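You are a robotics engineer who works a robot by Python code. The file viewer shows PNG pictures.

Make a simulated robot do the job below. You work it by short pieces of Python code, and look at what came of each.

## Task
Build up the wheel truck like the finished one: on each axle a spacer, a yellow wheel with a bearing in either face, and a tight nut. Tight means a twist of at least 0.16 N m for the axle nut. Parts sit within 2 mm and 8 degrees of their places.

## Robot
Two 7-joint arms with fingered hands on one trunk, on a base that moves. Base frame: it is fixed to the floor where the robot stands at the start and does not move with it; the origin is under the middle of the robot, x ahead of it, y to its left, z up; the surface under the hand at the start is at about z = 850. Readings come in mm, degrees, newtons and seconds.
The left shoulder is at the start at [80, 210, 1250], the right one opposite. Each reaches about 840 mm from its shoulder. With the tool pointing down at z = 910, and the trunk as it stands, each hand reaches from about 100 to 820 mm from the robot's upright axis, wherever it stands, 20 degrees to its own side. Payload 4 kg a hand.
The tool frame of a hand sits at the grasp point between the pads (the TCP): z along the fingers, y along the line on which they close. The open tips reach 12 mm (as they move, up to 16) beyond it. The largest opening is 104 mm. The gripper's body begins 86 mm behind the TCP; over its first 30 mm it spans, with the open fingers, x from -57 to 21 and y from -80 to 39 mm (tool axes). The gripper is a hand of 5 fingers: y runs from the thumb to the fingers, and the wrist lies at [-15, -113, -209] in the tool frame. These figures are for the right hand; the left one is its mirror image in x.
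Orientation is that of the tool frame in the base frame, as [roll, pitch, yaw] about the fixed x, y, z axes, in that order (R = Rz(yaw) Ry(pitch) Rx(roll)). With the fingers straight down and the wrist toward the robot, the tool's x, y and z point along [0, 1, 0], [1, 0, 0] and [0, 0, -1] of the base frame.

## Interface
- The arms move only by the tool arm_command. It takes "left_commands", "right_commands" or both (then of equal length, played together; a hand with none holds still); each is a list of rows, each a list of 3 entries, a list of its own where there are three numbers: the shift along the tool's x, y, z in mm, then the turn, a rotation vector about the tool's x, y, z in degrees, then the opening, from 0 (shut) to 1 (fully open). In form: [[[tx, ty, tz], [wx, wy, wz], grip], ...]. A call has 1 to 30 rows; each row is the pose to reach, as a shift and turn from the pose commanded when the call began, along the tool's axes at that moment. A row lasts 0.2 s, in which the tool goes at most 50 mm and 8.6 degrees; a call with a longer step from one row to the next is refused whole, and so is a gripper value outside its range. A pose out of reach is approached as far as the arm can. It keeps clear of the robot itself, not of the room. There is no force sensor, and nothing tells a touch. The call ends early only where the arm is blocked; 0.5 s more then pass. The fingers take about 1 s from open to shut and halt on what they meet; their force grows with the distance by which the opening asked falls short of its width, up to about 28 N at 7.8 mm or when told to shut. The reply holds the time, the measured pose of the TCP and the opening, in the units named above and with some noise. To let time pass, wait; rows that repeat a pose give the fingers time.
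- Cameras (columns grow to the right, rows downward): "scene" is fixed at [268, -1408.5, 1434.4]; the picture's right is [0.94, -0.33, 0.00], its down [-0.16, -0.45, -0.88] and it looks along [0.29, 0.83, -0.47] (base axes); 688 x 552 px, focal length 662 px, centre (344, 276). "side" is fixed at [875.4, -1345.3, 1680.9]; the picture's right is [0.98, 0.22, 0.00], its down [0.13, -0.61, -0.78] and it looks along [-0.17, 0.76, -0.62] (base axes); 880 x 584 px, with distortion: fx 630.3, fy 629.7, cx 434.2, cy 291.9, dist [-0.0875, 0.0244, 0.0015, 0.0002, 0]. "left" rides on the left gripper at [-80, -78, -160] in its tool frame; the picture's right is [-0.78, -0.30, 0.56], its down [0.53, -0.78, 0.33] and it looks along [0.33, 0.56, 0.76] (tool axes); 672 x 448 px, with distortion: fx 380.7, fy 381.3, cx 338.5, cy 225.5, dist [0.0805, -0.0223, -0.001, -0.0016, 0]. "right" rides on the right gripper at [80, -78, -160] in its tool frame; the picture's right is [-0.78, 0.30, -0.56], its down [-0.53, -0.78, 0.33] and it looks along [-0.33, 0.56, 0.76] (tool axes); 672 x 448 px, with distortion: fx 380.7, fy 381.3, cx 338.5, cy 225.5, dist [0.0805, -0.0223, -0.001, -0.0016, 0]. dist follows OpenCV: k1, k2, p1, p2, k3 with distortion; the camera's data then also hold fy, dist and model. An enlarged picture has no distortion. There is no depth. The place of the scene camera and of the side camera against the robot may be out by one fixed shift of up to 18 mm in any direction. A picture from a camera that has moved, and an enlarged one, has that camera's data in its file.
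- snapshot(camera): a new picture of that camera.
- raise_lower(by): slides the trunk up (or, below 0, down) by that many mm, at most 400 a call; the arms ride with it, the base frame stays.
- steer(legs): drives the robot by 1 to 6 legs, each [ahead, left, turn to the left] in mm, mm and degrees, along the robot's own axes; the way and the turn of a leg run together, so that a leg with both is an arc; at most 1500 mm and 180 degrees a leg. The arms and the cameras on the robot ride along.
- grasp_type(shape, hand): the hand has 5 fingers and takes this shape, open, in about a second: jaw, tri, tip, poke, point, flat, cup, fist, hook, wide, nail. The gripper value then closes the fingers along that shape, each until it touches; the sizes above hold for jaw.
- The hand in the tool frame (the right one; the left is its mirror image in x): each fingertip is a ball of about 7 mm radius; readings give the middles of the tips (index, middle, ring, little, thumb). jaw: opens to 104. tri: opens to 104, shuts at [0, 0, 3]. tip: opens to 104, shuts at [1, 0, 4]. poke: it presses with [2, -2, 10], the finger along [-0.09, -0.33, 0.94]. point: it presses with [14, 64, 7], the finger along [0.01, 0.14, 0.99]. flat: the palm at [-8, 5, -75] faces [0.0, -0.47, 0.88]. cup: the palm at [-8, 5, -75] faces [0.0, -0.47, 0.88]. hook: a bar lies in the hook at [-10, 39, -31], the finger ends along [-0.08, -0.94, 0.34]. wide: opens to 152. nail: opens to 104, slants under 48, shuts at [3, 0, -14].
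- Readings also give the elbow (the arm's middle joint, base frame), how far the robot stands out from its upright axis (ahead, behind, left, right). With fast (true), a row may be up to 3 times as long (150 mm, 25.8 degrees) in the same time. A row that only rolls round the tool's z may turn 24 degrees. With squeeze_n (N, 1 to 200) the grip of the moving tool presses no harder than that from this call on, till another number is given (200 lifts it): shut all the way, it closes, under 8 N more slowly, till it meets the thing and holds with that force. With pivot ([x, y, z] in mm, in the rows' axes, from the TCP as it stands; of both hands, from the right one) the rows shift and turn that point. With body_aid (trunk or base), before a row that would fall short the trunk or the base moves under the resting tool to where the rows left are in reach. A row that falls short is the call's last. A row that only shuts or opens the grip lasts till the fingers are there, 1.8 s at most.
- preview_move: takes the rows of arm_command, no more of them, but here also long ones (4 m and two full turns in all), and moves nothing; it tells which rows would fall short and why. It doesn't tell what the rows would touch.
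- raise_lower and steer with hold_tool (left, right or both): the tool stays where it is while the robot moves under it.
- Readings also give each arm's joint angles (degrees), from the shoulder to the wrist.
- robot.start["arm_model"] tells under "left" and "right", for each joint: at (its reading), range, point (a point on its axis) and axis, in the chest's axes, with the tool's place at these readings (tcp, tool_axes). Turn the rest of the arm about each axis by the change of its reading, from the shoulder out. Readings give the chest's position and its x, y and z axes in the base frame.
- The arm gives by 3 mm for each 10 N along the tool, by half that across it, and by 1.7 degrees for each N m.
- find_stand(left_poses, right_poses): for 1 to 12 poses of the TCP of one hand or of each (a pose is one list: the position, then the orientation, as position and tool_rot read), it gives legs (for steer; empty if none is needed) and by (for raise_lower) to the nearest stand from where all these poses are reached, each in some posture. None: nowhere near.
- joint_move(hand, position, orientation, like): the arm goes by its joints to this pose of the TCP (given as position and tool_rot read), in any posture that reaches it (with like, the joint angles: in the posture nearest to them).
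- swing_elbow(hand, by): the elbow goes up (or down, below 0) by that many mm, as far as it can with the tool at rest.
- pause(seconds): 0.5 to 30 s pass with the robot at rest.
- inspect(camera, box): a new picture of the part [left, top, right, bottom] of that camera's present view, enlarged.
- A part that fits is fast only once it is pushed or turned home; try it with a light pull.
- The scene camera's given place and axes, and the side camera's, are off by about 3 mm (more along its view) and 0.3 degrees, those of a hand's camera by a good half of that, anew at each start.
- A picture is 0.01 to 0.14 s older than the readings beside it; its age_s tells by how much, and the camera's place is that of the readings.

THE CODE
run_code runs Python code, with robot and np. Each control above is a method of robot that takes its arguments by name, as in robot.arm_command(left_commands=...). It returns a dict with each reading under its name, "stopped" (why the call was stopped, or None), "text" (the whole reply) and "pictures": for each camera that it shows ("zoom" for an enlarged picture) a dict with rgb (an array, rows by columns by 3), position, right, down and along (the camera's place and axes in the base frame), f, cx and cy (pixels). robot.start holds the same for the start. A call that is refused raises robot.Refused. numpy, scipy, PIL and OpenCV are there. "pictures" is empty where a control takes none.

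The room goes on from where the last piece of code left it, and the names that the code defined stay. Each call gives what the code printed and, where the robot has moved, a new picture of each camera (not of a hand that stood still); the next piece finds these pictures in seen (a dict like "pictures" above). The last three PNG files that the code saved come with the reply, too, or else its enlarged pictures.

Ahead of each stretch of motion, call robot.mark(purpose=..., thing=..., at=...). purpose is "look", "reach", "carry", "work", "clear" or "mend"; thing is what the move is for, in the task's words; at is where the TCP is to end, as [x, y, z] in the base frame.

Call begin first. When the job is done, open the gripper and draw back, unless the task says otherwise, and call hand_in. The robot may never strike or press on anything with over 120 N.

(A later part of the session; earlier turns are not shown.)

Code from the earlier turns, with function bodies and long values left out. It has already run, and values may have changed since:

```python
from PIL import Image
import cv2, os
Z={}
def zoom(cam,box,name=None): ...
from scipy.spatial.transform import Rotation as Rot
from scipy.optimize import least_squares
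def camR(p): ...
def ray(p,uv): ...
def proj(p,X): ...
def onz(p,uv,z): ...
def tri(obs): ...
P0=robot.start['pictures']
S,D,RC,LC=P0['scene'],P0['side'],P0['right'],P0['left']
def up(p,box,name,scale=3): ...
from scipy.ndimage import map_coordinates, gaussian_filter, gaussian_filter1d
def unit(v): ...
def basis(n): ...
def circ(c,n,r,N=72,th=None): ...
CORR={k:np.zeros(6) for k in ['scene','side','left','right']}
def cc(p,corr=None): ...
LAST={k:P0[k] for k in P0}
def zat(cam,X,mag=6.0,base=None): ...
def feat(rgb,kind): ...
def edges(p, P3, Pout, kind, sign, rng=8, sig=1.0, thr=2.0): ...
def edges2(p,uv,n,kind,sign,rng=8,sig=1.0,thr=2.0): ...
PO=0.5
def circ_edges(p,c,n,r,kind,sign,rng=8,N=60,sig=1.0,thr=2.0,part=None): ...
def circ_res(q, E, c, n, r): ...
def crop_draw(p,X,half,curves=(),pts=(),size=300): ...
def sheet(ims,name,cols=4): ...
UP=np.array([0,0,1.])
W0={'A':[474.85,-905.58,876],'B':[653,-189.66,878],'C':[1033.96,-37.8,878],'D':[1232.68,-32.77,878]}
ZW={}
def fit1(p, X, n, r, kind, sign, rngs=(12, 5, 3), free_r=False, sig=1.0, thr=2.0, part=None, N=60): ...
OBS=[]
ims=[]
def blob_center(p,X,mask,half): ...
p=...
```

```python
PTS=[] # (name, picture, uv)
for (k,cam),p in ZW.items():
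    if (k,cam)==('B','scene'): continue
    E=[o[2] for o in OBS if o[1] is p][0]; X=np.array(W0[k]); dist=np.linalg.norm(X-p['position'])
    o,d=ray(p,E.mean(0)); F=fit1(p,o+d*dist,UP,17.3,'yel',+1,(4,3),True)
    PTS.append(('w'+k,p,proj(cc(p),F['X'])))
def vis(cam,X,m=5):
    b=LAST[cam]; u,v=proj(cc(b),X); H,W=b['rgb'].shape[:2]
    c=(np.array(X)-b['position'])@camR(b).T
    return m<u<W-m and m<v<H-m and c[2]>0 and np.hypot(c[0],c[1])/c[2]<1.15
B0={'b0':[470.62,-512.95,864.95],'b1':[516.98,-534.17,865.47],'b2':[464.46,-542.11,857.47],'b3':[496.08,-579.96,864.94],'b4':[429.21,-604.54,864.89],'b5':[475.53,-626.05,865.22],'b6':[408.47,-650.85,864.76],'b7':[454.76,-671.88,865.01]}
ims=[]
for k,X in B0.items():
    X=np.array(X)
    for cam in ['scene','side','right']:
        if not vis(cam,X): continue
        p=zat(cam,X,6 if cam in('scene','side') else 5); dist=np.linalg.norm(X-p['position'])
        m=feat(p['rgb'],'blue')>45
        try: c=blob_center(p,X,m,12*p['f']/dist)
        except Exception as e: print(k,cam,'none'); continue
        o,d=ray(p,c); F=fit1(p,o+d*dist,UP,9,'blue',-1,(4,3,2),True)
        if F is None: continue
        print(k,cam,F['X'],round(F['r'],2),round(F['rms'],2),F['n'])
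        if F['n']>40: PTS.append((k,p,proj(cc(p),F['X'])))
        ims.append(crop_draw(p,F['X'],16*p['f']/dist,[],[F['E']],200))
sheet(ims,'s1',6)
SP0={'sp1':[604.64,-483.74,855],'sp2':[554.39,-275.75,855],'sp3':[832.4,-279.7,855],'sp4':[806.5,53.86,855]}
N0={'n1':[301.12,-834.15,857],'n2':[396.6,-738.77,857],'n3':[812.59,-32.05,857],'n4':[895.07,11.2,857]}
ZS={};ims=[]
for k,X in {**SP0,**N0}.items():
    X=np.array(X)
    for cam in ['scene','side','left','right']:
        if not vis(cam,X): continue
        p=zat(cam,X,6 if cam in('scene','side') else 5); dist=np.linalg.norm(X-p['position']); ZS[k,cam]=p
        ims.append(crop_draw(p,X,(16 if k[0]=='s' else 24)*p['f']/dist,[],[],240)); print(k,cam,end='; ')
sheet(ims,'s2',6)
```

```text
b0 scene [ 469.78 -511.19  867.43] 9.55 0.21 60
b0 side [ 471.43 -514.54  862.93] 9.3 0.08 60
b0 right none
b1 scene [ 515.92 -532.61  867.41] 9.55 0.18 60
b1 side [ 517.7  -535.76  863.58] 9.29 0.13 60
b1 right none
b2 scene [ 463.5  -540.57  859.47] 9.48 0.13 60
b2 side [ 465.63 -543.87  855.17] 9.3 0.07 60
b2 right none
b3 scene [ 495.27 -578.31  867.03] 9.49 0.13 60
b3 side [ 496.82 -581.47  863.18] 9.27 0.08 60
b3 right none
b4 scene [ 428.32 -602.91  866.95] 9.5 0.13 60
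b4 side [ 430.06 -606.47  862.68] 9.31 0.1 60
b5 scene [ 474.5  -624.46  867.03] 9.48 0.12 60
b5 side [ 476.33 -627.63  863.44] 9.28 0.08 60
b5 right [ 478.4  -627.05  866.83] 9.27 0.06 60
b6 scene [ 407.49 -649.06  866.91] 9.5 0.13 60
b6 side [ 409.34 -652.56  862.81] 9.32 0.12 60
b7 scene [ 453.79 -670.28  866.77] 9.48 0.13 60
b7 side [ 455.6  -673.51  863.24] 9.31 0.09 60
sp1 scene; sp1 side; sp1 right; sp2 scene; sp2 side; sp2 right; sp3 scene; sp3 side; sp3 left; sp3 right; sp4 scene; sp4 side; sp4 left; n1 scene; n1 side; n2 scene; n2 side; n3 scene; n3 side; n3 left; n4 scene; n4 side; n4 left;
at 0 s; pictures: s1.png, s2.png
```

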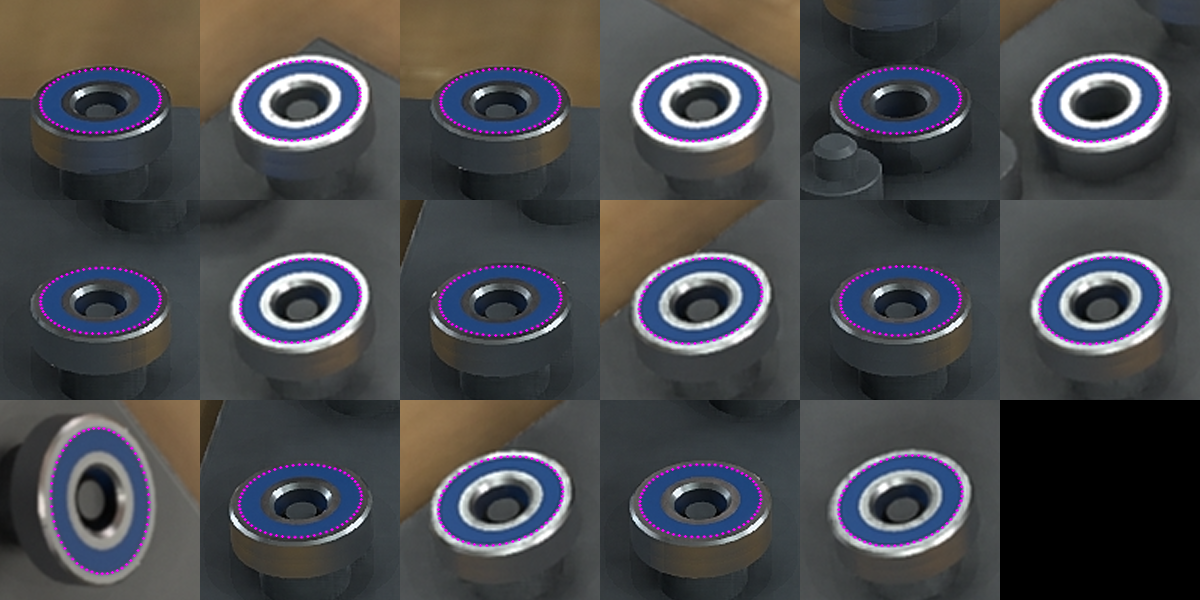

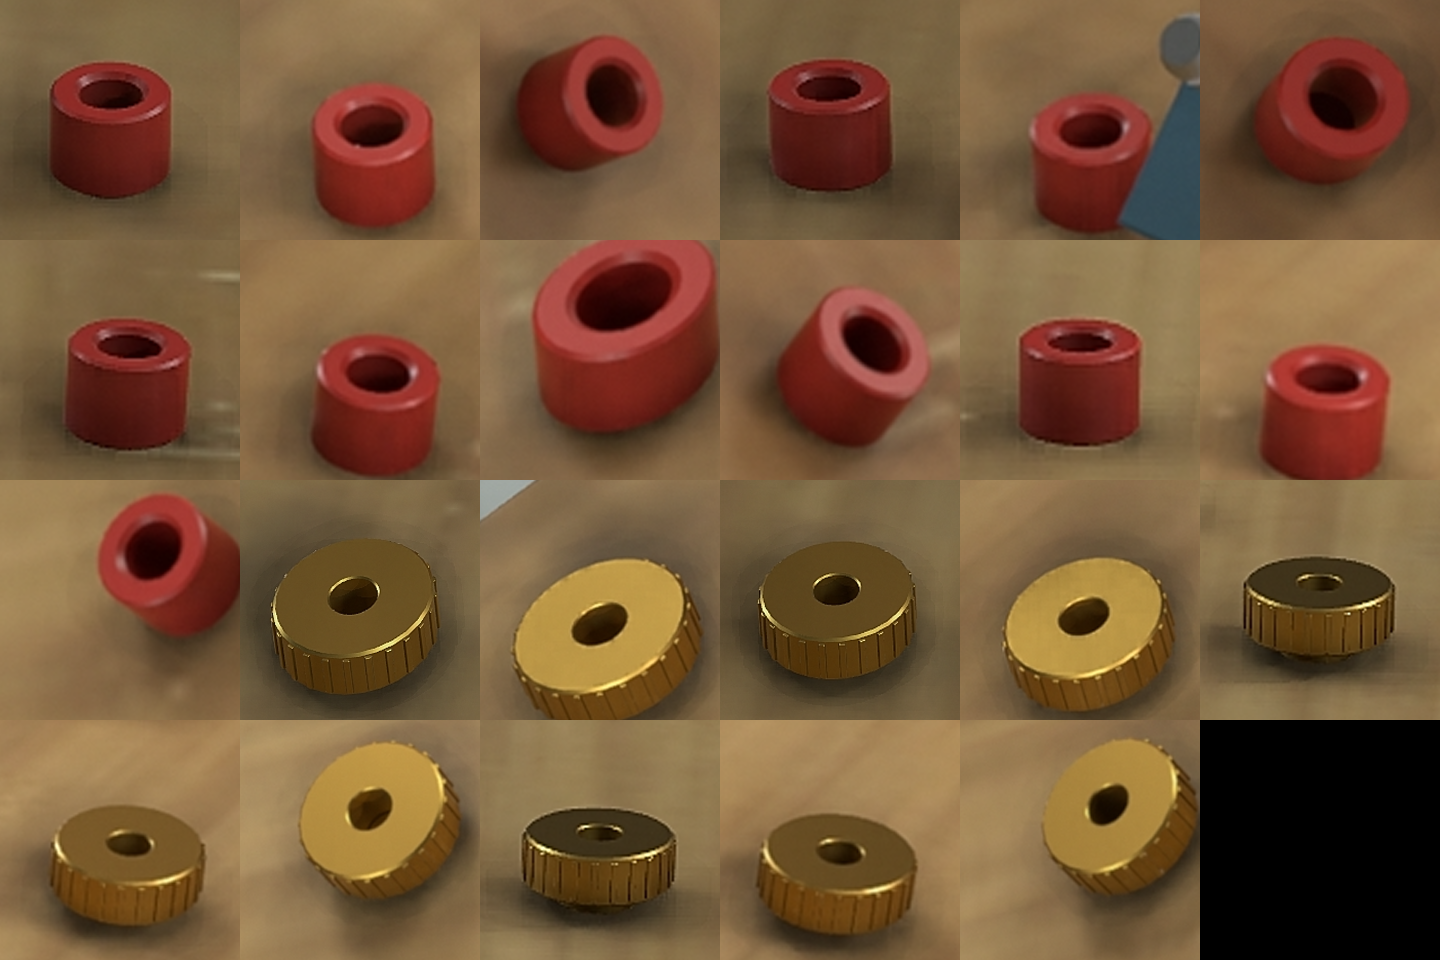

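```python
from scipy.spatial import ConvexHull
def hull(q,X,n,prof,N=90):
    n=unit(n); P=np.vstack([circ(np.array(X)+n*h,n,r,N) for r,h in prof]); uv=proj(q,P)
    return uv[ConvexHull(uv).vertices]
def poly_res(H,E):
    A=H; B=np.roll(H,-1,0); t=B-A; L=np.linalg.norm(t,axis=1); t=t/L[:,None]; nn=np.stack([t[:,1],-t[:,0]],1)
    return (np.einsum('ijk,jk->ij',E[:,None,:]-A[None],nn)).max(1)
def poly_samp(H,N):
    B=np.roll(H,-1,0); t=B-H; L=np.linalg.norm(t,axis=1); c=np.r_[0,np.cumsum(L)]; s=np.linspace(0,c[-1],N,endpoint=False)
    j=np.searchsorted(c,s,side='right')-1; tt=t[j]/L[j][:,None]
    return H[j]+tt*(s-c[j])[:,None],np.stack([tt[:,1],-tt[:,0]],1)
def fitsil(p,X,n,prof,kind,sign,rngs=(10,5,3),N=70,sig=1.0,thr=2.0):
    q=cc(p); X=np.array(X,float); a,b=basis(X-q['position'])
    for rg in rngs:
        uv,nn=poly_samp(hull(q,X,n,prof),N); E,_=edges2(p,uv,nn,kind,sign,rg,sig,thr)
        if len(E)<8: return None
        f=lambda x:poly_res(hull(q,X+a*x[0]+b*x[1],n,prof),E)-x[2]
        s=least_squares(f,np.zeros(3),loss='soft_l1',f_scale=0.4,jac='3-point'); X=X+a*s.x[0]+b*s.x[1]
    res=s.fun; m=np.abs(res)<max(0.8,2.5*np.median(np.abs(res)))
    return dict(X=X,grow=s.x[2],E=E[m],rms=res[m].std(),n=int(m.sum()),p=p)
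SPROF=[(7.6,6),(8,5.6),(8,-5.6),(7.6,-6)]   # about its middle
NPROF=[(14.4,0),(15,-0.6),(15,-8.4),(14.4,-9)]  # from its top face
ims=[]
hand_guess={('n1','scene'):(353,595),('n1','side'):(598,623),('n2','scene'):(836,590),('n2','side'):(1083,616),('n3','scene'):(1319,583),('n3','side'):(129,844),('n3','left'):(369,808),('n4','scene'):(599,832),('n4','side'):(840,851),('n4','left'):(1107,804)}
for (k,cam),p in ZS.items():
    X=np.array({**SP0,**N0}[k]); dist=np.linalg.norm(X-p['position']); s=p['f']/dist
    if k[0]=='s':
        c=blob_center(p,X,feat(p['rgb'],'red')>75,25*s); o,d=ray(p,c)
        F=fitsil(p,o+d*dist,UP,SPROF,'red',-1,(6,4,3)); ex=F['grow']
    else:
        g=np.array(hand_guess[k,cam])%240; c=proj(p,X)+(g-120)/240*48*s; o,d=ray(p,c)
        F=fit1(p,o+d*dist,UP,4.1,'L',+1,(3,2),True,N=40); ex=F['r']
    print(k,cam,F['X'],round(ex,2),round(F['rms'],2),F['n'])
    PTS.append((k,p,proj(cc(p),F['X'])))
    ims.append(crop_draw(p,F['X'],(16 if k[0]=='s' else 24)*s,[] if k[0]=='s' else [circ(F['X'],UP,14.4,40)],[F['E']],200))
sheet(ims,'s2',6)
TIP0={'R1':[605.42,-401.49,968.07],'R2':[697.46,-442.77,968.28],'L1':[652.37,-297.21,969],'L2':[743.95,-339.15,969]}
ZA={};ims=[]
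hd=np.radians(-24.2); ES=np.array([np.cos(hd),np.sin(hd),0]); ET=np.array([-np.sin(hd),np.cos(hd),0])
AXD={'R':unit(UP-ET),'L':unit(UP+ET)}
for k,X in TIP0.items():
    X=np.array(X)
    for cam in ['scene','side','right']:
        p=zat(cam,X-AXD[k[0]]*25,6 if cam in('scene','side') else 4); dist=np.linalg.norm(X-p['position']); ZA[k,cam]=p
        ims.append(crop_draw(p,X-AXD[k[0]]*22,40*p['f']/dist,[X[None]-np.outer([0,60],AXD[k[0]])],[],400))
sheet(ims,'s1',3)
```

```text
sp1 scene [ 603.17 -483.86  853.95] -0.13 0.15 70
sp1 side [ 607.05 -486.32  851.54] -0.26 0.19 70
sp1 right [ 606.06 -481.66  854.68] -0.63 0.26 70
sp2 scene [ 553.01 -275.67  854.47] -0.15 0.2 70
sp2 side [ 556.79 -278.57  850.44] -0.29 0.22 53
sp2 right [ 555.92 -276.28  855.69] -0.42 0.23 68
sp3 scene [ 832.77 -281.33  852.2 ] -0.15 0.17 70
sp3 side [ 835.16 -283.09  850.51] -0.43 0.17 67
sp3 left [ 832.67 -282.6   856.42] -0.68 0.28 70
sp3 right [ 832.59 -281.47  855.32] -0.42 0.34 68
sp4 scene [806.06  52.96 852.32] -0.16 0.17 70
sp4 side [807.95  50.41 849.07] -0.39 0.14 67
sp4 left [807.65  45.98 853.58] -0.49 0.21 70
n1 scene [ 299.98 -833.42  857.67] 4.45 0.21 35
n1 side [ 302.13 -837.22  854.4 ] 4.57 0.31 34
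n2 scene [ 396.2  -737.38  858.53] 4.4 0.14 40
n2 side [ 397.83 -740.67  854.89] 4.53 0.33 34
n3 scene [812.7  -30.85 859.98] 4.0 0.15 36
n3 side [814.32 -32.34 856.4 ] 4.21 0.28 40
n3 left [816.09 -36.81 858.91] 4.44 0.34 35
n4 scene [894.99  11.69 858.13] 3.99 0.16 38
n4 side [895.22   9.9  854.87] 4.18 0.23 40
n4 left [897.67   2.98 857.68] 4.34 0.35 39
at 0 s; pictures: s2.png, s1.png
```

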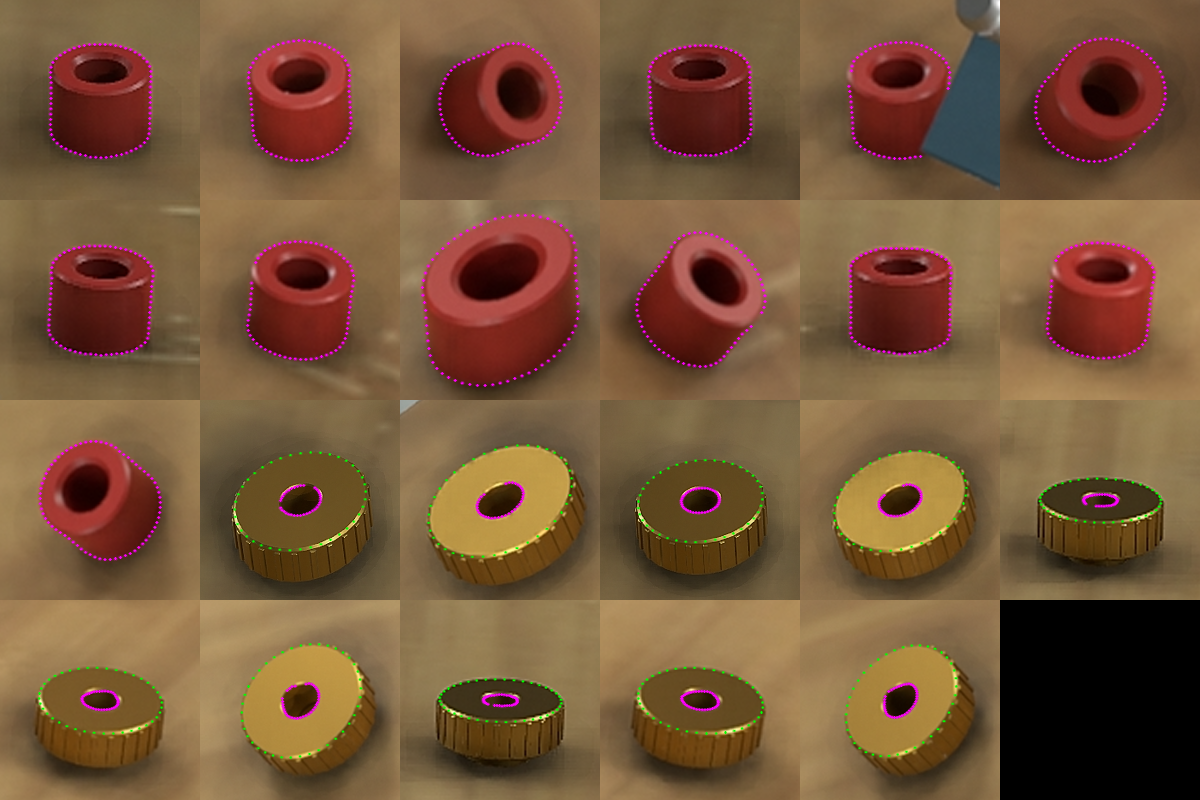

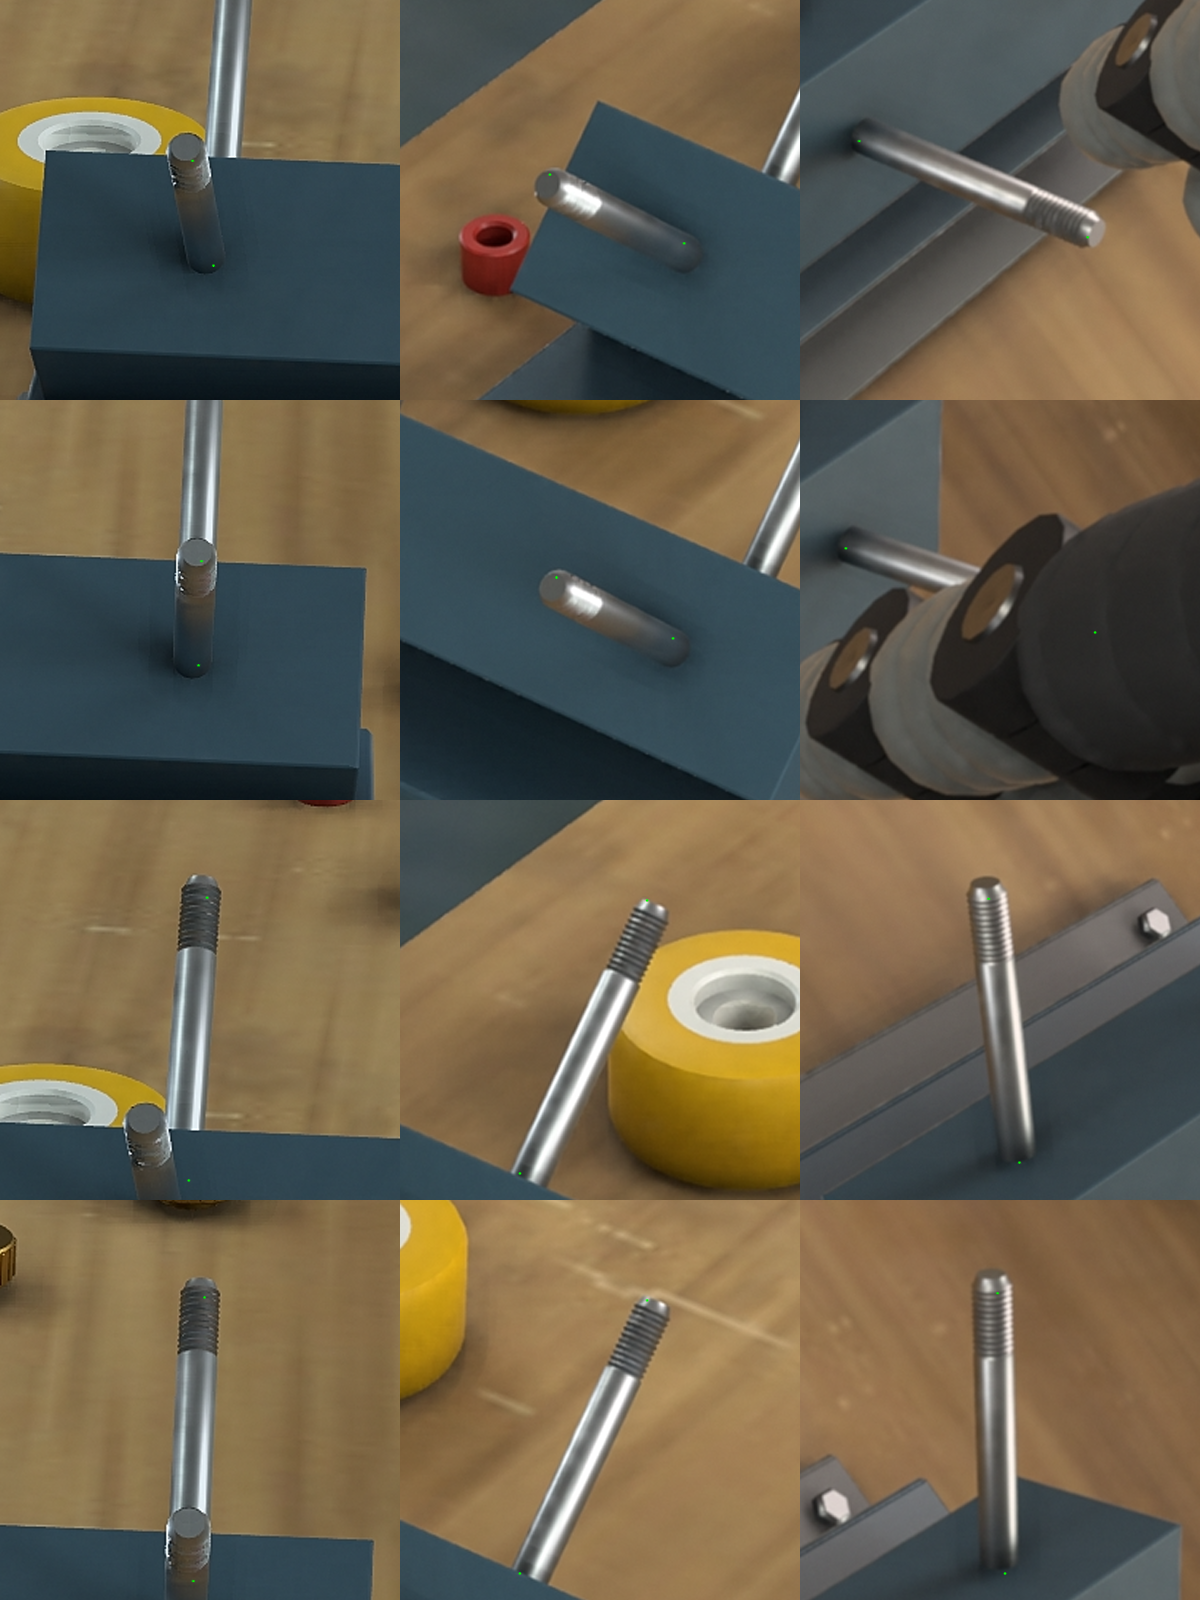

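```python
for k,p,uv in PTS:
    if p['cam'] in('left','right'): print(k,p['cam'],p['position'],np.array(p['along'])*100)
def typ(k): return 'b2' if k=='b2' else k[0]
def BA(PTS,X0,verbose=True):
    names=sorted(set(k for k,_,_ in PTS)); types=sorted(set(typ(k) for k in names)); cams=['scene','side','left','right']
    x0=np.r_[np.zeros(27),[np.mean([X0[k][2] for k in names if typ(k)==t]) for t in types],np.ravel([X0[k][:2] for k in names])]
    def unpack(x):
        C={c:x[6*i:6*i+6].copy() for i,c in enumerate(cams)}; sh=x[24:27]
        for c in('scene','side'): C[c][:3]+=camR(P0[c])@sh
        zs=dict(zip(types,x[27:27+len(types)])); xy=x[27+len(types):].reshape(-1,2)
        return C,{k:np.r_[xy[i],zs[typ(k)]] for i,k in enumerate(names)}
    def f(x):
        C,X=unpack(x); r=[]
        for k,p,uv in PTS:
            q=cc(p,C[p['cam']]); d=np.linalg.norm(X[k]-q['position']); s=0.08 if p['cam'] in('scene','side') else 0.3
            if k[0]=='n': s=max(s,0.3)
            r+=list((proj(q,X[k])-uv)*d/q['f']/s)
        for i,c in enumerate(cams):
            sc=1 if i<2 else 0.55
            r+=list(x[6*i:6*i+6]/(np.array([2,2,3.5,.2,.2,.2])*sc))
        r+=list(x[24:27]/9); return np.array(r)
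    s=least_squares(f,x0,loss='soft_l1',f_scale=2); C,X=unpack(s.x)
    cov=np.linalg.inv(s.jac.T@s.jac); sd=np.sqrt(np.diag(cov))
    if verbose:
        for i,c in enumerate(cams): print(c,C[c],'sd',sd[6*i:6*i+6])
        print('shift',s.x[24:27],sd[24:27],'z sd',sd[27:27+len(types)])
        for k in names: print(k,X[k])
        print('res',np.round(s.fun[:2*len(PTS)],1))
    return C,X
X0={**{'w'+k:v for k,v in W0.items()},**B0,**SP0,**N0}
C,XW=BA(PTS,X0)
```

```text
wB left [ 494.4  -81.2 1327.8] [ 55.45  33.58 -76.15]
wB right [ 363.7 -248.2 1304.6] [ 55.46 -33.19 -76.31]
wC left [ 494.4  -81.2 1327.8] [ 55.45  33.58 -76.15]
wD left [ 494.4  -81.2 1327.8] [ 55.45  33.58 -76.15]
b5 right [ 363.7 -248.2 1304.6] [ 55.46 -33.19 -76.31]
sp1 right [ 363.7 -248.2 1304.6] [ 55.46 -33.19 -76.31]
sp2 right [ 363.7 -248.2 1304.6] [ 55.46 -33.19 -76.31]
sp3 left [ 494.4  -81.2 1327.8] [ 55.45  33.58 -76.15]
sp3 right [ 363.7 -248.2 1304.6] [ 55.46 -33.19 -76.31]
sp4 left [ 494.4  -81.2 1327.8] [ 55.45  33.58 -76.15]
n3 left [ 494.4  -81.2 1327.8] [ 55.45  33.58 -76.15]
n4 left [ 494.4  -81.2 1327.8] [ 55.45  33.58 -76.15]
scene [-0.15  2.65 11.71  0.1   0.2  -0.45] sd [1.72 1.66 2.88 0.03 0.07 0.04]
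side [ 2.64 -0.55  4.4   0.08 -0.1   0.08] sd [1.81 1.54 2.93 0.04 0.08 0.05]
left [-0.28  0.88  0.39  0.05  0.    0.01] sd [0.97 1.   1.38 0.07 0.08 0.07]
right [ 0.98 -0.03  0.93 -0.06  0.06 -0.06] sd [1.04 0.94 1.33 0.07 0.09 0.07]
shift [ 1.69  5.83 -4.9 ] [2.56 4.69 2.43] z sd [2.35 2.38 2.38 2.4  2.31]
b0 [ 473.99 -516.04  868.47]
b1 [ 519.66 -536.55  868.47]
b2 [ 467.99 -544.74  860.4 ]
b3 [ 499.13 -582.32  868.47]
b4 [ 433.03 -607.47  868.47]
b5 [ 478.67 -627.93  868.47]
b6 [ 412.47 -653.13  868.47]
b7 [ 458.18 -673.62  868.47]
n1 [ 306.73 -836.96  861.08]
n2 [ 401.34 -740.96  861.08]
n3 [814.12 -36.51 861.08]
n4 [894.32   2.79 861.08]
sp1 [ 607.34 -484.23  853.27]
sp2 [ 557.46 -278.22  853.27]
sp3 [ 834.71 -283.38  853.27]
sp4 [807.59  46.62 853.27]
wA [ 477.7  -907.67  879.35]
wB [ 653.11 -194.79  879.35]
wC [1033.41  -45.78  879.35]
wD [1230.    -42.15  879.35]
res [ 0.   0.1  0.  -0.1 -0.1  0.1 -0.4  0.3  0.4 -0.1 -0.2  0.2  0.2 -0.1  0.3 -0.2  0.  -0.3 -0.1  0.1 -0.1 -0.2 -0.3  0.1  0.3  0.2 -0.   0.4  0.1 -0.2  0.2
  0.3 -0.1 -0.4 -0.1  0.1  0.1  0.   0.3 -0.1 -0.3 -0.2 -0.  -0.4 -0.1  0.1  0.4  0.  -0.3 -0.1  0.3  0.3  0.2 -0.1 -0.2 -0.1  0.   0.2  0.1 -0.1 -0.2  0.1
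  0.2 -0.3 -0.3  0.  -0.  -0.2 -0.   0.1 -0.  -0.  -0.1 -0.5 -0.4  0.2  0.1 -0.  -0.1  0.1 -0.2  0.2 -0.1 -0.2  0.   0.2 -0.  -0.2 -0.1  0.1  0.1 -0.   0.4
 -0.1  0.3  0.5  0.2 -0.1  0.1 -0.3  0.3  0.3]
at 0 s; pictures: none, as the robot has not moved
```

```python
for c in C: CORR[c]=C[c]
def rpy(a): return Rot.from_euler('xyz',a,degrees=True).as_matrix()
def to_rpy(R): return Rot.from_matrix(R).as_euler('xyz',degrees=True)
ST=robot.start
def tool(h,r=None):
    r=ST if r is None else r
    return np.array(r[h+'_position'],float),rpy(r[h+'_tool_rot'])
def tips(h,r=None):
    r=ST if r is None else r; p,R=tool(h,r); return p+np.array(r[h+'_fingertips'])@R.T
def ball(p,X,r=7,N=40):
    return circ(X,np.array(X)-cc(p)['position'],r,N)
ims=[];ZF={}
for h in['right','left']:
    T=tips(h)
    for cam in['scene','side',h]:
        for j in(0,4):
            X=T[j]; p=zat(cam,X,6 if cam!=h else 3); ZF[h,cam,j]=p; d=(X-p['position'])@p['along']
            ims.append(crop_draw(p,X,30*p['f']/d,[ball(p,t) for t in T],[],330))
sheet(ims,'s1',4)
```

```text
at 0 s; pictures: s1.png
```

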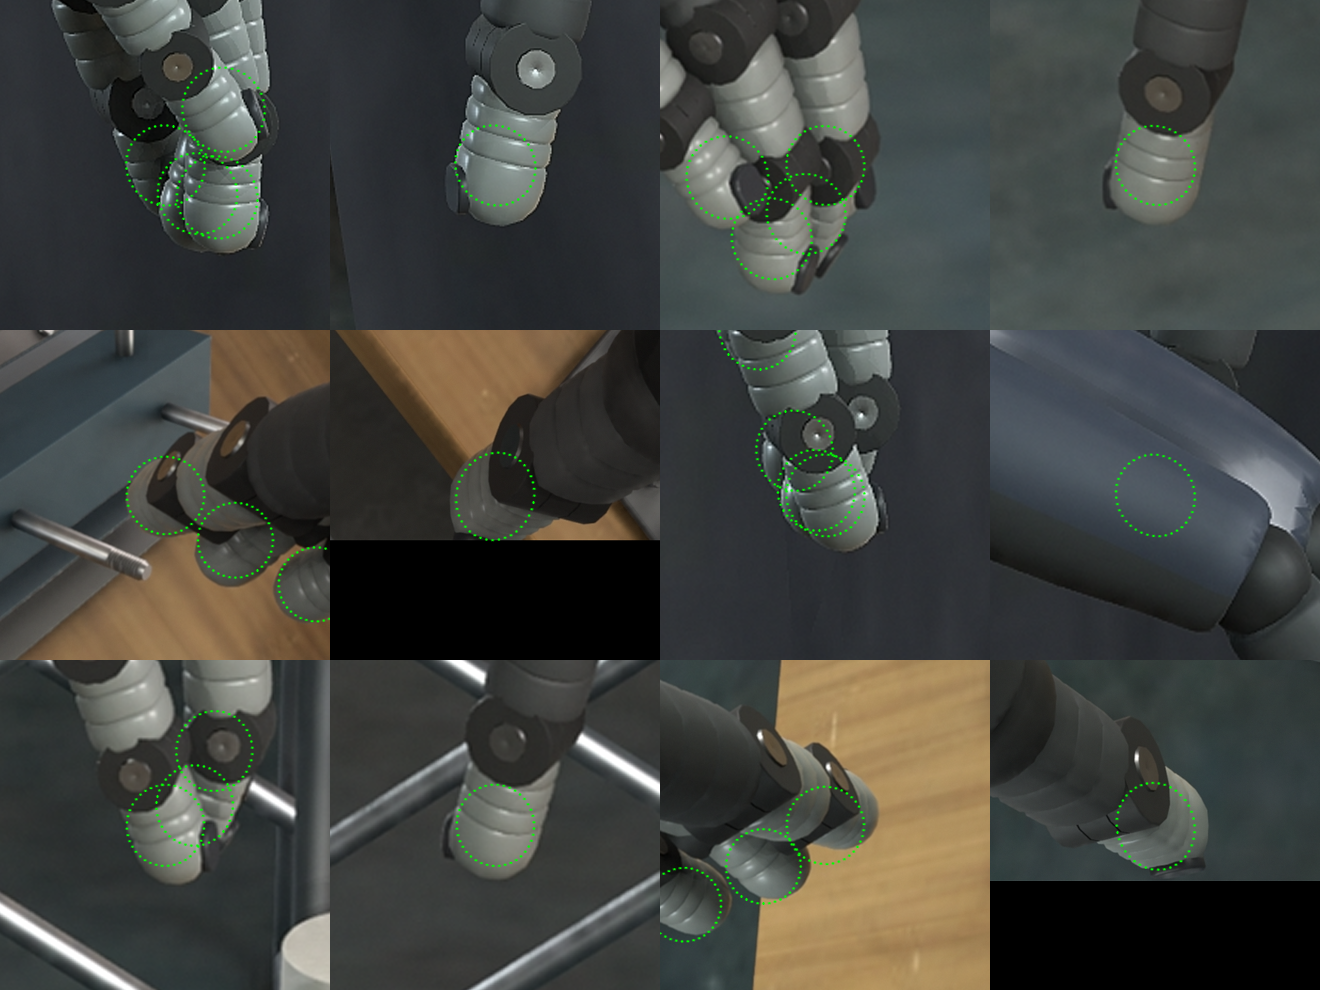

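```python
def fitball(p,X,dirn,r=7.0,span=80,rngs=(8,4,3),kind='C',sign=0):
    q=cc(p); X=np.array(X,float); w=unit(X-q['position']); d=unit(np.array(dirn)-w*(w@dirn)); e=np.cross(w,d)
    th=np.radians(np.linspace(-span,span,41)); O=np.outer(np.cos(th),d)+np.outer(np.sin(th),e)
    for rg in rngs:
        E,_=edges(p,X+O*r,X+O*(r+1),kind,sign,rg)
        f=lambda x:np.r_[circ_res(q,E,X+d*x[0]+e*x[1],w,r+x[2]),x[2]*1.0]
        s=least_squares(f,np.zeros(3),loss='soft_l1',f_scale=0.4,jac='3-point'); X=X+d*s.x[0]+e*s.x[1]; r+=s.x[2]
    return dict(X=X,r=r,E=E,rms=np.median(np.abs(s.fun)))
ims=[];FT=[]
for h,cam,j,jj in[('right','scene',4,4),('right','side',4,4),('left','side',4,4),('right','scene',0,2),('right','side',0,2),('left','scene',0,1),('left','side',0,1)]:
    p=ZF[h,cam,j]; X=tips(h)[jj]; F=fitball(p,X-[0,0,2.5],-UP,span=65); d=(X-p['position'])@p['along']
    print(h,cam,jj,F['X']-X,round(F['r'],2),round(F['rms'],2)); FT.append((h,cam,jj,p,proj(cc(p),F['X']),X))
    ims.append(crop_draw(p,F['X'],14*p['f']/d,[ball(p,F['X'],F['r'])],[F['E']],250))
sheet(ims,'s1',4)
r=robot.snapshot(camera='right'); print(r['text'])
```

```text
right scene 4 [ 0.2  -0.06 -2.65] 7.94 0.18
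right side 4 [-0.74 -0.12 -2.05] 8.39 0.17
left side 4 [-0.29  0.31 -1.48] 7.89 0.1
right scene 2 [ 0.68 -0.26 -2.91] 6.78 0.2
right side 2 [ 0.17 -1.03 -4.51] 4.71 0.56
left scene 1 [-0.34 -0.   -2.97] 5.54 0.45
left side 1 [-2.02  2.42  4.78] 11.27 0.7
taken
at 0 s; pictures: s1.png
```

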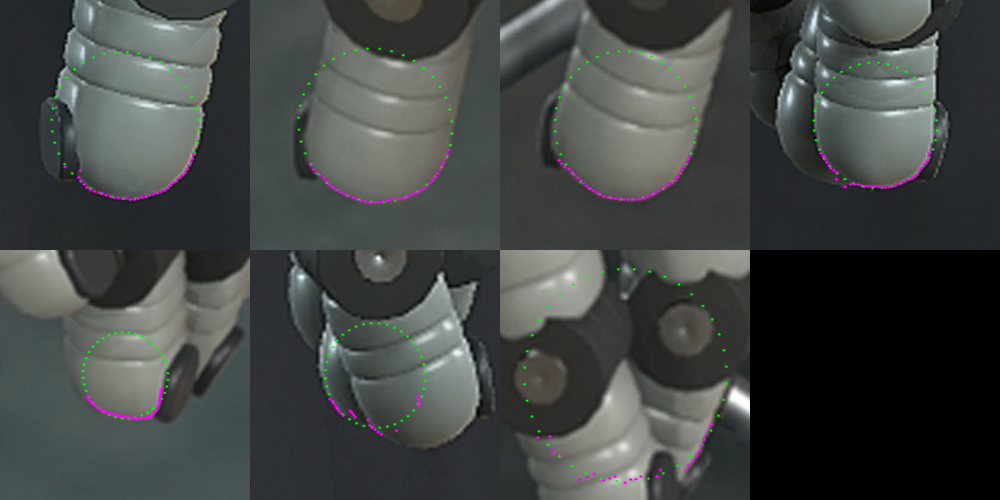

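```python
FIX=[(p,uv,X,0.7) for h,cam,jj,p,uv,X in FT[:4]]
def BA(PTS,X0,verbose=True,zprior={'s':(856,0.6)}):
    names=sorted(set(k for k,_,_ in PTS)); types=sorted(set(typ(k) for k in names)); cams=['scene','side','left','right']
    x0=np.r_[np.zeros(27),[np.mean([X0[k][2] for k in names if typ(k)==t]) for t in types],np.ravel([X0[k][:2] for k in names])]
    def unpack(x):
        C={c:x[6*i:6*i+6].copy() for i,c in enumerate(cams)}; sh=x[24:27]
        for c in('scene','side'): C[c][:3]+=camR(P0[c])@sh
        zs=dict(zip(types,x[27:27+len(types)])); xy=x[27+len(types):].reshape(-1,2)
        return C,{k:np.r_[xy[i],zs[typ(k)]] for i,k in enumerate(names)},zs
    def f(x):
        C,X,zs=unpack(x); r=[]
        for k,p,uv in PTS:
            q=cc(p,C[p['cam']]); d=np.linalg.norm(X[k]-q['position']); s=0.05 if p['cam'] in('scene','side') else 0.3
            if k[0]=='n': s=max(s,0.15)
            r+=list((proj(q,X[k])-uv)*d/q['f']/s)
        for p,uv,Xf,s in FIX:
            q=cc(p,C[p['cam']]); d=np.linalg.norm(Xf-q['position']); r+=list((proj(q,Xf)-uv)*d/q['f']/s)
        for t,(z,s) in zprior.items(): r.append((zs[t]-z)/s)
        for i,c in enumerate(cams):
            sc=1 if i<2 else 0.55
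            r+=list(x[6*i:6*i+6]/(np.array([2,2,4,.25,.25,.25])*sc))
        r+=list(x[24:27]/9); return np.array(r)
    s=least_squares(f,x0,loss='soft_l1',f_scale=2); C,X,zs=unpack(s.x)
    cov=np.linalg.inv(s.jac.T@s.jac); sd=np.sqrt(np.diag(cov))
    if verbose:
        for i,c in enumerate(cams): print(c,C[c],'sd',sd[6*i:6*i+6])
        print('shift',s.x[24:27],sd[24:27],'z sd',sd[27:27+len(types)],'xy sd',sd[-10:-8])
        for k in names: print(k,X[k],end='; ')
        print('\nres fix',np.round(s.fun[2*len(PTS):2*len(PTS)+2*len(FIX)+1],1))
    return C,X
C,XW=BA(PTS,X0)
for c in C: CORR[c]=C[c]
# axle tips by hand from the sheet, then edge fit
tipg={('R1','scene'):(186,151),('R1','side'):(548,188),('R1','right'):(1096,233),('R2','scene'):(197,552),('R2','side'):(553,588),
('L1','scene'):(201,879),('L1','side'):(653,904),('L1','right'):(986,884),('L2','scene'):(200,1281),('L2','side'):(656,1302),('L2','right'):(992,1276)}
TIP={}
for k in TIP0:
    ob=[]
    for cam in['scene','side','right']:
        if (k,cam) not in tipg: continue
        p=ZA[k,cam]; X=np.array(TIP0[k]); s=p['f']/np.linalg.norm(X-p['position'])
        ob.append((cc(p),proj(p,X-AXD[k[0]]*22)+(np.array(tipg[k,cam])%400-200)/400*80*s))
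    TIP[k],e=tri(ob); print(k,TIP[k],e)
def cyl_edges(p,X,n,r,h0,h1,N=20,rng=3,kind='C',sign=0,thr=2):
    q=cc(p); P=np.array(X)+np.outer(np.linspace(h0,h1,N),n); out=[]
    for sg in(1,-1):
        w=np.cross(n,P-q['position']); w=sg*w/np.linalg.norm(w,axis=1)[:,None]
        out.append(edges(p,P+w*r,P+w*(r+1),kind,sign,rng,1.0,thr)[0])
    return out
def cyl_res(q,E,X,n,r):
    o=[]
    for uv in E:
        c,d=ray(q,uv); w=unit(np.cross(n,d)); o.append(abs((c-X)@w)-r)
    return np.array(o)
AXE={};ims=[]
for k in TIP:
    for cam in['scene','side','right']:
        p=ZA[k,cam]; h0,h1=-45,-17
        if (k,cam)==('R2','right'): h0,h1=-52,-36
        AXE[k,cam]=np.vstack(cyl_edges(p,TIP[k],AXD[k[0]],4,h0,h1,rng=4))
def axfit():
    def un(x):
        hd=np.radians(x[3]); es=np.array([np.cos(hd),np.sin(hd),0]); et=np.array([-np.sin(hd),np.cos(hd),0]); a=np.radians(x[4])
        d={'R':UP*np.cos(a)-et*np.sin(a),'L':UP*np.cos(a)+et*np.sin(a)}
        return {k:(x[:3]+es*x[5]/2*(1 if k[1]=='2' else -1)+et*x[6]/2*(1 if k[0]=='L' else -1),d[k[0]]) for k in TIP},es,et
    def f(x):
        A,_,_=un(x); r=[]
        for (k,cam),E in AXE.items(): r+=list(cyl_res(cc(ZA[k,cam]),E,*A[k],x[7])/0.1*0.3)
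        for k in TIP: r+=list((A[k][0]-TIP[k])/0.3)
        return np.array(r)
    s=least_squares(f,np.r_[np.mean(list(TIP.values()),0),-24.2,45,100,115,4],loss='soft_l1'); print(s.x,np.median(np.abs(s.fun))/3); return un(s.x)
AX,ES,ET=axfit()
for k in AX: print(k,AX[k])
for (k,cam),E in AXE.items():
    p=ZA[k,cam]; X,n=AX[k]; s=p['f']/np.linalg.norm(X-p['position'])
    ims.append(crop_draw(p,X-n*25,40*s,[circ(X,n,2.8,20),circ(X-n*60,n,4,20)],[E],300))
sheet(ims,'s1',3)
```

```text
scene [-1.79 -0.62 14.51  0.08  0.23 -0.43] sd [1.59 1.51 2.92 0.02 0.07 0.04]
side [ 2.28 -3.71  7.47  0.06 -0.11  0.12] sd [1.66 1.48 2.81 0.03 0.08 0.05]
left [-0.53  0.83 -0.09  0.11  0.01  0.02] sd [0.82 0.76 0.75 0.08 0.08 0.07]
right [ 1.   -0.71 -0.05 -0.05  0.1  -0.03] sd [0.97 0.73 0.59 0.07 0.1  0.07]
shift [ 0.89  9.43 -3.49] [2.26 3.02 2.08] z sd [0.48 0.5  0.5  0.5  0.47] xy sd [0.79 1.1 ]
b0 [ 473.67 -514.55  871.23]; b1 [ 519.2  -535.01  871.23]; b2 [ 467.67 -543.15  863.19]; b3 [ 498.71 -580.62  871.23]; b4 [ 432.78 -605.64  871.23]; b5 [ 478.29 -626.06  871.23]; b6 [ 412.25 -651.13  871.23]; b7 [ 457.83 -671.59  871.23]; n1 [ 306.68 -834.33  863.85]; n2 [ 401.09 -738.67  863.85]; n3 [812.88 -37.14 863.85]; n4 [892.83   1.91 863.85]; sp1 [ 606.65 -482.93  856.06]; sp2 [ 557.   -277.61  856.06]; sp3 [ 833.39 -283.    856.06]; sp4 [806.45  45.71 856.06]; wA [ 477.19 -904.91  882.08]; wB [ 652.41 -194.57  882.08]; wC [1031.47  -46.57  882.08]; wD [1227.33  -43.16  882.08]; 
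res fix [-0.4 -0.6  0.3  0.5  0.5  0.5 -0.4 -1.1  0.1]
R1 [ 606.17 -402.99  971.74] [0.1  0.01 0.09]
R2 [ 697.07 -444.02  972.57] [0.09 0.09]
L1 [ 653.58 -296.31  972.86] [0.26 0.03 0.24]
L2 [ 744.81 -337.31  972.78] [0.33 0.18 0.33]
[ 675.23 -370.19  972.52  -23.87   45.15   99.92  117.12    3.67] 0.3133521943245481
R1 (array([ 605.84, -403.53,  972.52]), array([-0.29, -0.65,  0.71]))
R2 (array([ 697.22, -443.95,  972.52]), array([-0.29, -0.65,  0.71]))
L1 (array([ 653.23, -296.42,  972.52]), array([0.29, 0.65, 0.71]))
L2 (array([ 744.61, -336.84,  972.52]), array([0.29, 0.65, 0.71]))
at 0 s; pictures: s1.png
```

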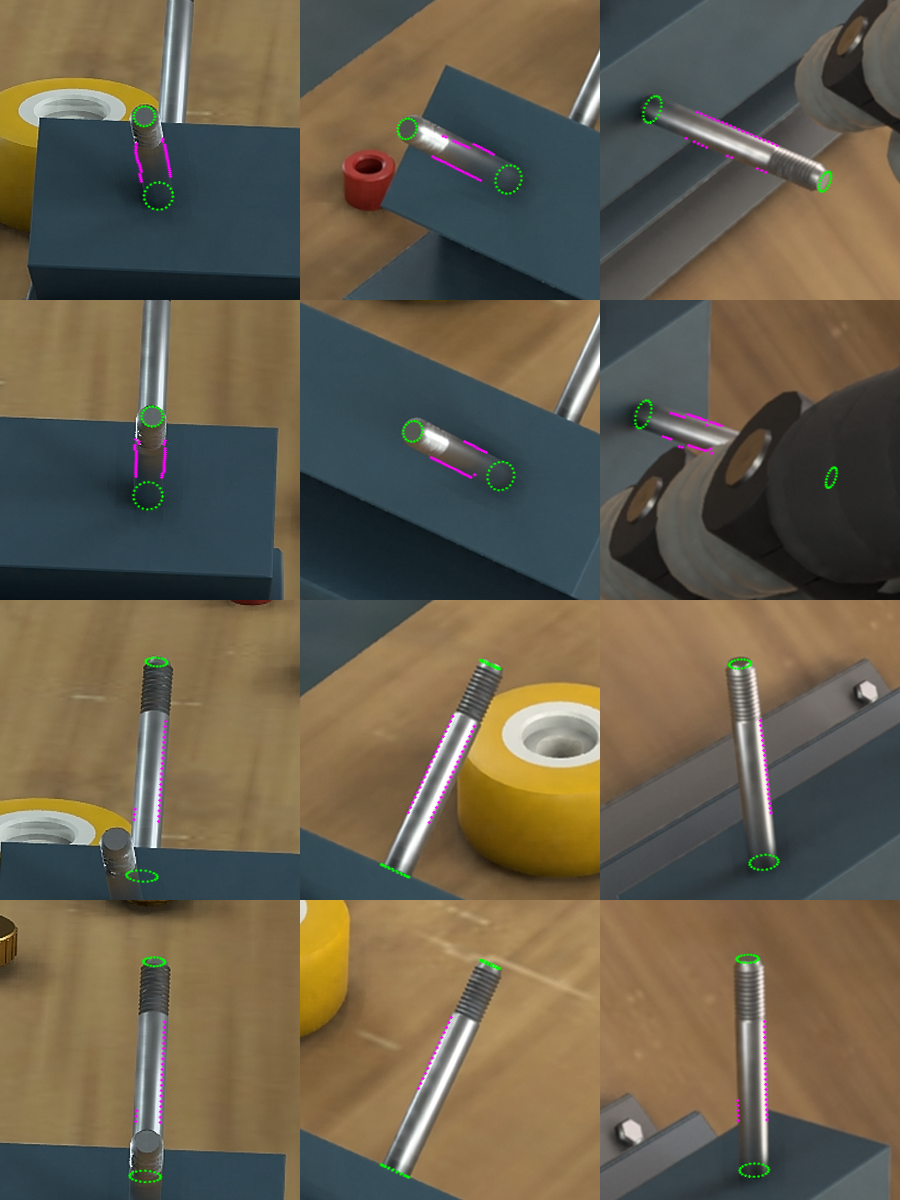

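```python
hd=np.radians(-24.22); ES=np.array([np.cos(hd),np.sin(hd),0]); ET=np.array([-np.sin(hd),np.cos(hd),0])
AXD={'R':unit(UP-ET),'L':unit(UP+ET)}
ims=[]
for k in TIP:
    for cam in['scene','side','right']:
        p=ZA[k,cam]; X=TIP[k]; n=AXD[k[0]]; s=p['f']/np.linalg.norm(X-p['position'])
        ims.append(crop_draw(p,X-n*5,12*s,[circ(X,n,2.8,16),circ(X-n*15.5,n,4,16)],[],300))
sheet(ims,'s1',3)
def st(X): X=np.array(X); return np.array([X@ES,X@ET,X[2]])
def ts(s,t,z): return ES*s+ET*t+UP*z
for k in XW: print(k,st(XW[k]),end='; ')
for k in TIP: print(k,st(TIP[k]))
Dc,Sc=cc(D),cc(S)
print('table',[st(onz(Dc,uv,850)) for uv in[(511,171),(0,546),(250,360),(762,254)]],[st(onz(Sc,uv,850)) for uv in[(301,165),(137,551),(566,174)]])
print('box top',[st(tri([(Sc,a),(Dc,b)])[0]) for a,b in[((446,303),(449,377)),((556,308),(533,421)),((590,403),(449,527)),((454,396),(356,466))]])
print('finished base',[st(onz(Dc,uv,850)) for uv in[(586,275),(640,325),(671,313)]])
print('partition',[st(tri([(Sc,a),(Dc,b)])[0]) for a,b in[((580,70),(821,148)),((616,69),(865,157))]])
A2=cc({**Z['a2'],'cam':'side'}); B1=cc({**Z['b1'],'cam':'scene'})
print('truck',[st(tri([(B1,a),(A2,b)])[0]) for a,b in[((106,184),(231,162)),((566,203),(541,297)),((98,296),(192,248)),((560,314),(500,391)),((82,377),(167,305)),((571,396),(488,461)),((49,474),(126,369)),((594,497),(481,545))]])
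```

```text
b0 [ 643.06 -274.94  871.23]; b1 [ 692.98 -274.92  871.23]; b2 [ 649.33 -303.48  863.19]; b3 [ 693.   -324.92  871.23]; b4 [ 643.14 -374.78  871.23]; b5 [ 693.02 -374.74  871.23]; b6 [ 643.09 -424.69  871.23]; b7 [ 693.04 -424.66  871.23]; n1 [ 621.96 -635.08  863.85]; n2 [ 668.82 -509.11  863.85]; n3 [756.56 299.61 863.85]; n4 [813.45 368.01 863.85]; sp1 [ 751.37 -191.55  856.06]; sp2 [621.86 -24.67 856.06]; sp3 [876.13  83.8  856.06]; sp4 [716.71 372.52 856.06]; wA [ 806.42 -629.5   882.08]; wB [674.81  90.2  882.08]; wC [959.78 380.68 882.08]; wD [1137.01  464.14  882.08]; R1 [ 718.14 -118.84  971.74]
R2 [ 817.87 -118.97  972.57]
L1 [717.61  -2.1  972.86]
L2 [817.63  -2.07 972.78]
table [array([571.4 , 536.47, 850.  ]), array([ 569.84, -876.15,  850.  ]), array([ 568.31, -396.62,  850.  ]), array([1253.62,  543.5 ,  850.  ])] [array([568.85, 534.3 , 850.  ]), array([ 571.38, -709.26,  850.  ]), array([1268.67,  536.41,  850.  ])]
box top [array([ 912.9 , -238.95,  890.46]), array([1082.16, -245.14,  896.79]), array([1081.17, -472.65,  891.34]), array([ 909.77, -473.1 ,  890.21])]
finished base [array([955.47, 218.93, 850.  ]), array([1116.7,  132.4,  850. ]), array([1154.18,  205.95,  850.  ])]
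partition [array([1284.73,  635.54, 1096.09]), array([1372.8 ,  632.97, 1102.16])]
truck [array([683.01, -60.15, 944.66]), array([852.5 , -61.57, 945.87]), array([682.97, -89.71, 913.19]), array([852.25, -90.56, 914.05]), array([ 678.34, -103.61,  886.75]), array([ 857.65, -106.24,  888.66]), array([ 668.  , -122.73,  856.17]), array([ 867.26, -123.73,  857.51])]
at 0 s; pictures: s1.png
```

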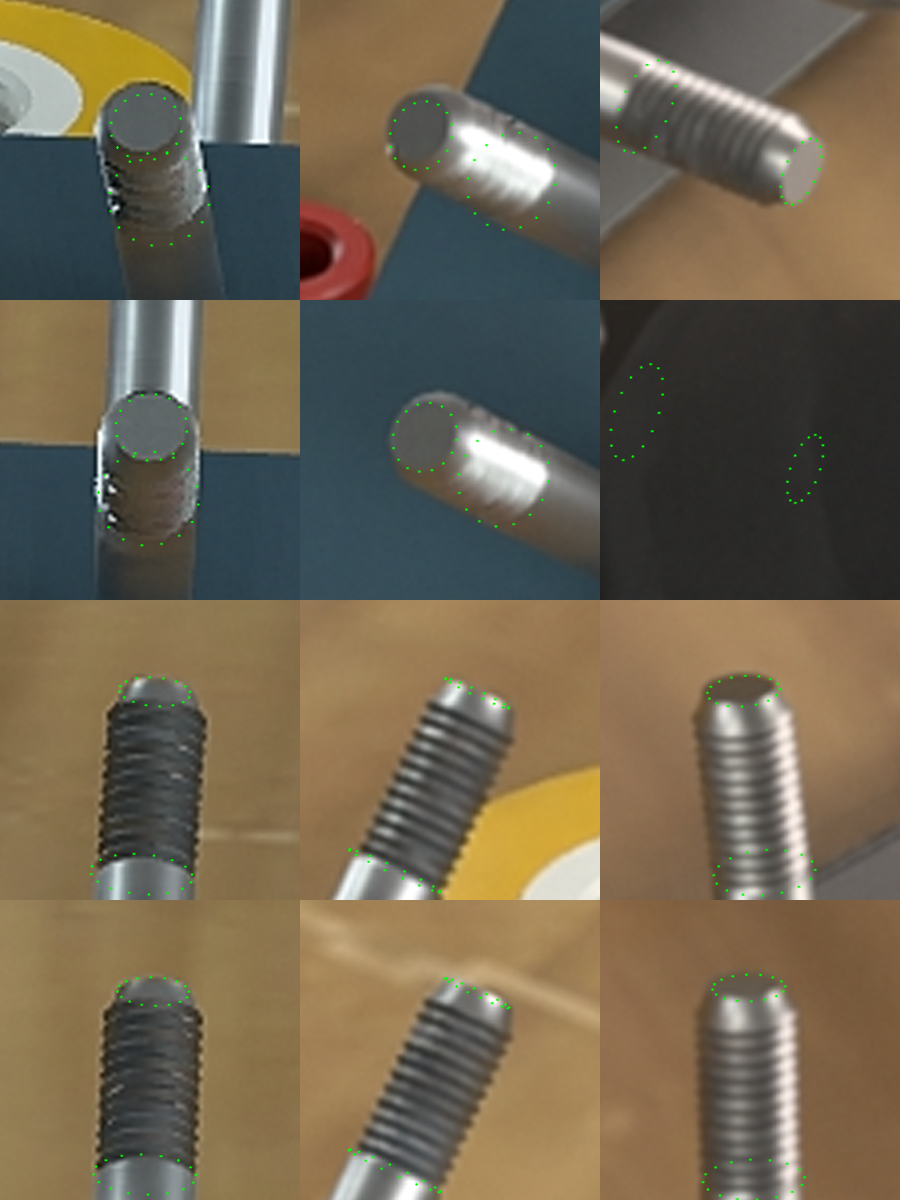

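```python
for k,v in {'R1':(717.75,-119.0),'R2':(817.7,-119.0),'L1':(717.7,-2.1),'L2':(817.65,-2.1)}.items(): TIP[k]=ts(*v,972.65)
p=zoom('scene',[0,380,215,552],'e1'); p=zoom('left',[280,270,672,448],'e2'); p=zoom('right',[0,80,340,448],'e3')
for uv in[(146,416),(158,465),(96,396),(113,525)]:
    print([onz(Sc,uv,z) for z in(150,220,290)])
for uv in[(264,301),(316,310),(183,360)]:
    print([onz(Dc,uv,z) for z in(150,220,290)])
print(tri([(Sc,(20,418)),(Dc,(265,309))]))
```

```text
[array([240.8 , 218.83, 150.  ]), array([242.43, 130.41, 220.  ]), array([244.07,  41.99, 290.  ])]
[array([253.92,   5.08, 150.  ]), array([254.84, -71.63, 220.  ]), array([ 255.76, -148.34,  290.  ])]
[array([105.42, 362.96, 150.  ]), array([114.47, 266.64, 220.  ]), array([123.52, 170.33, 290.  ])]
[array([ 132.41, -162.97,  150.  ]), array([ 139.98, -230.48,  220.  ]), array([ 147.56, -297.99,  290.  ])]
[array([-171.74,  341.66,  150.  ]), array([-123.78,  264.82,  220.  ]), array([-75.83, 187.98, 290.  ])]
[array([ 44.96, 334.02, 150.  ]), array([ 83.  , 257.53, 220.  ]), array([121.03, 181.04, 290.  ])]
[array([-314.84,  -20.72,  150.  ]), array([-260.33,  -80.97,  220.  ]), array([-205.83, -141.22,  290.  ])]
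(array([-71.78, 176.73, 262.76]), array([0.47, 0.47]))
at 0 s; pictures: e1.png, e2.png, e3.png
```

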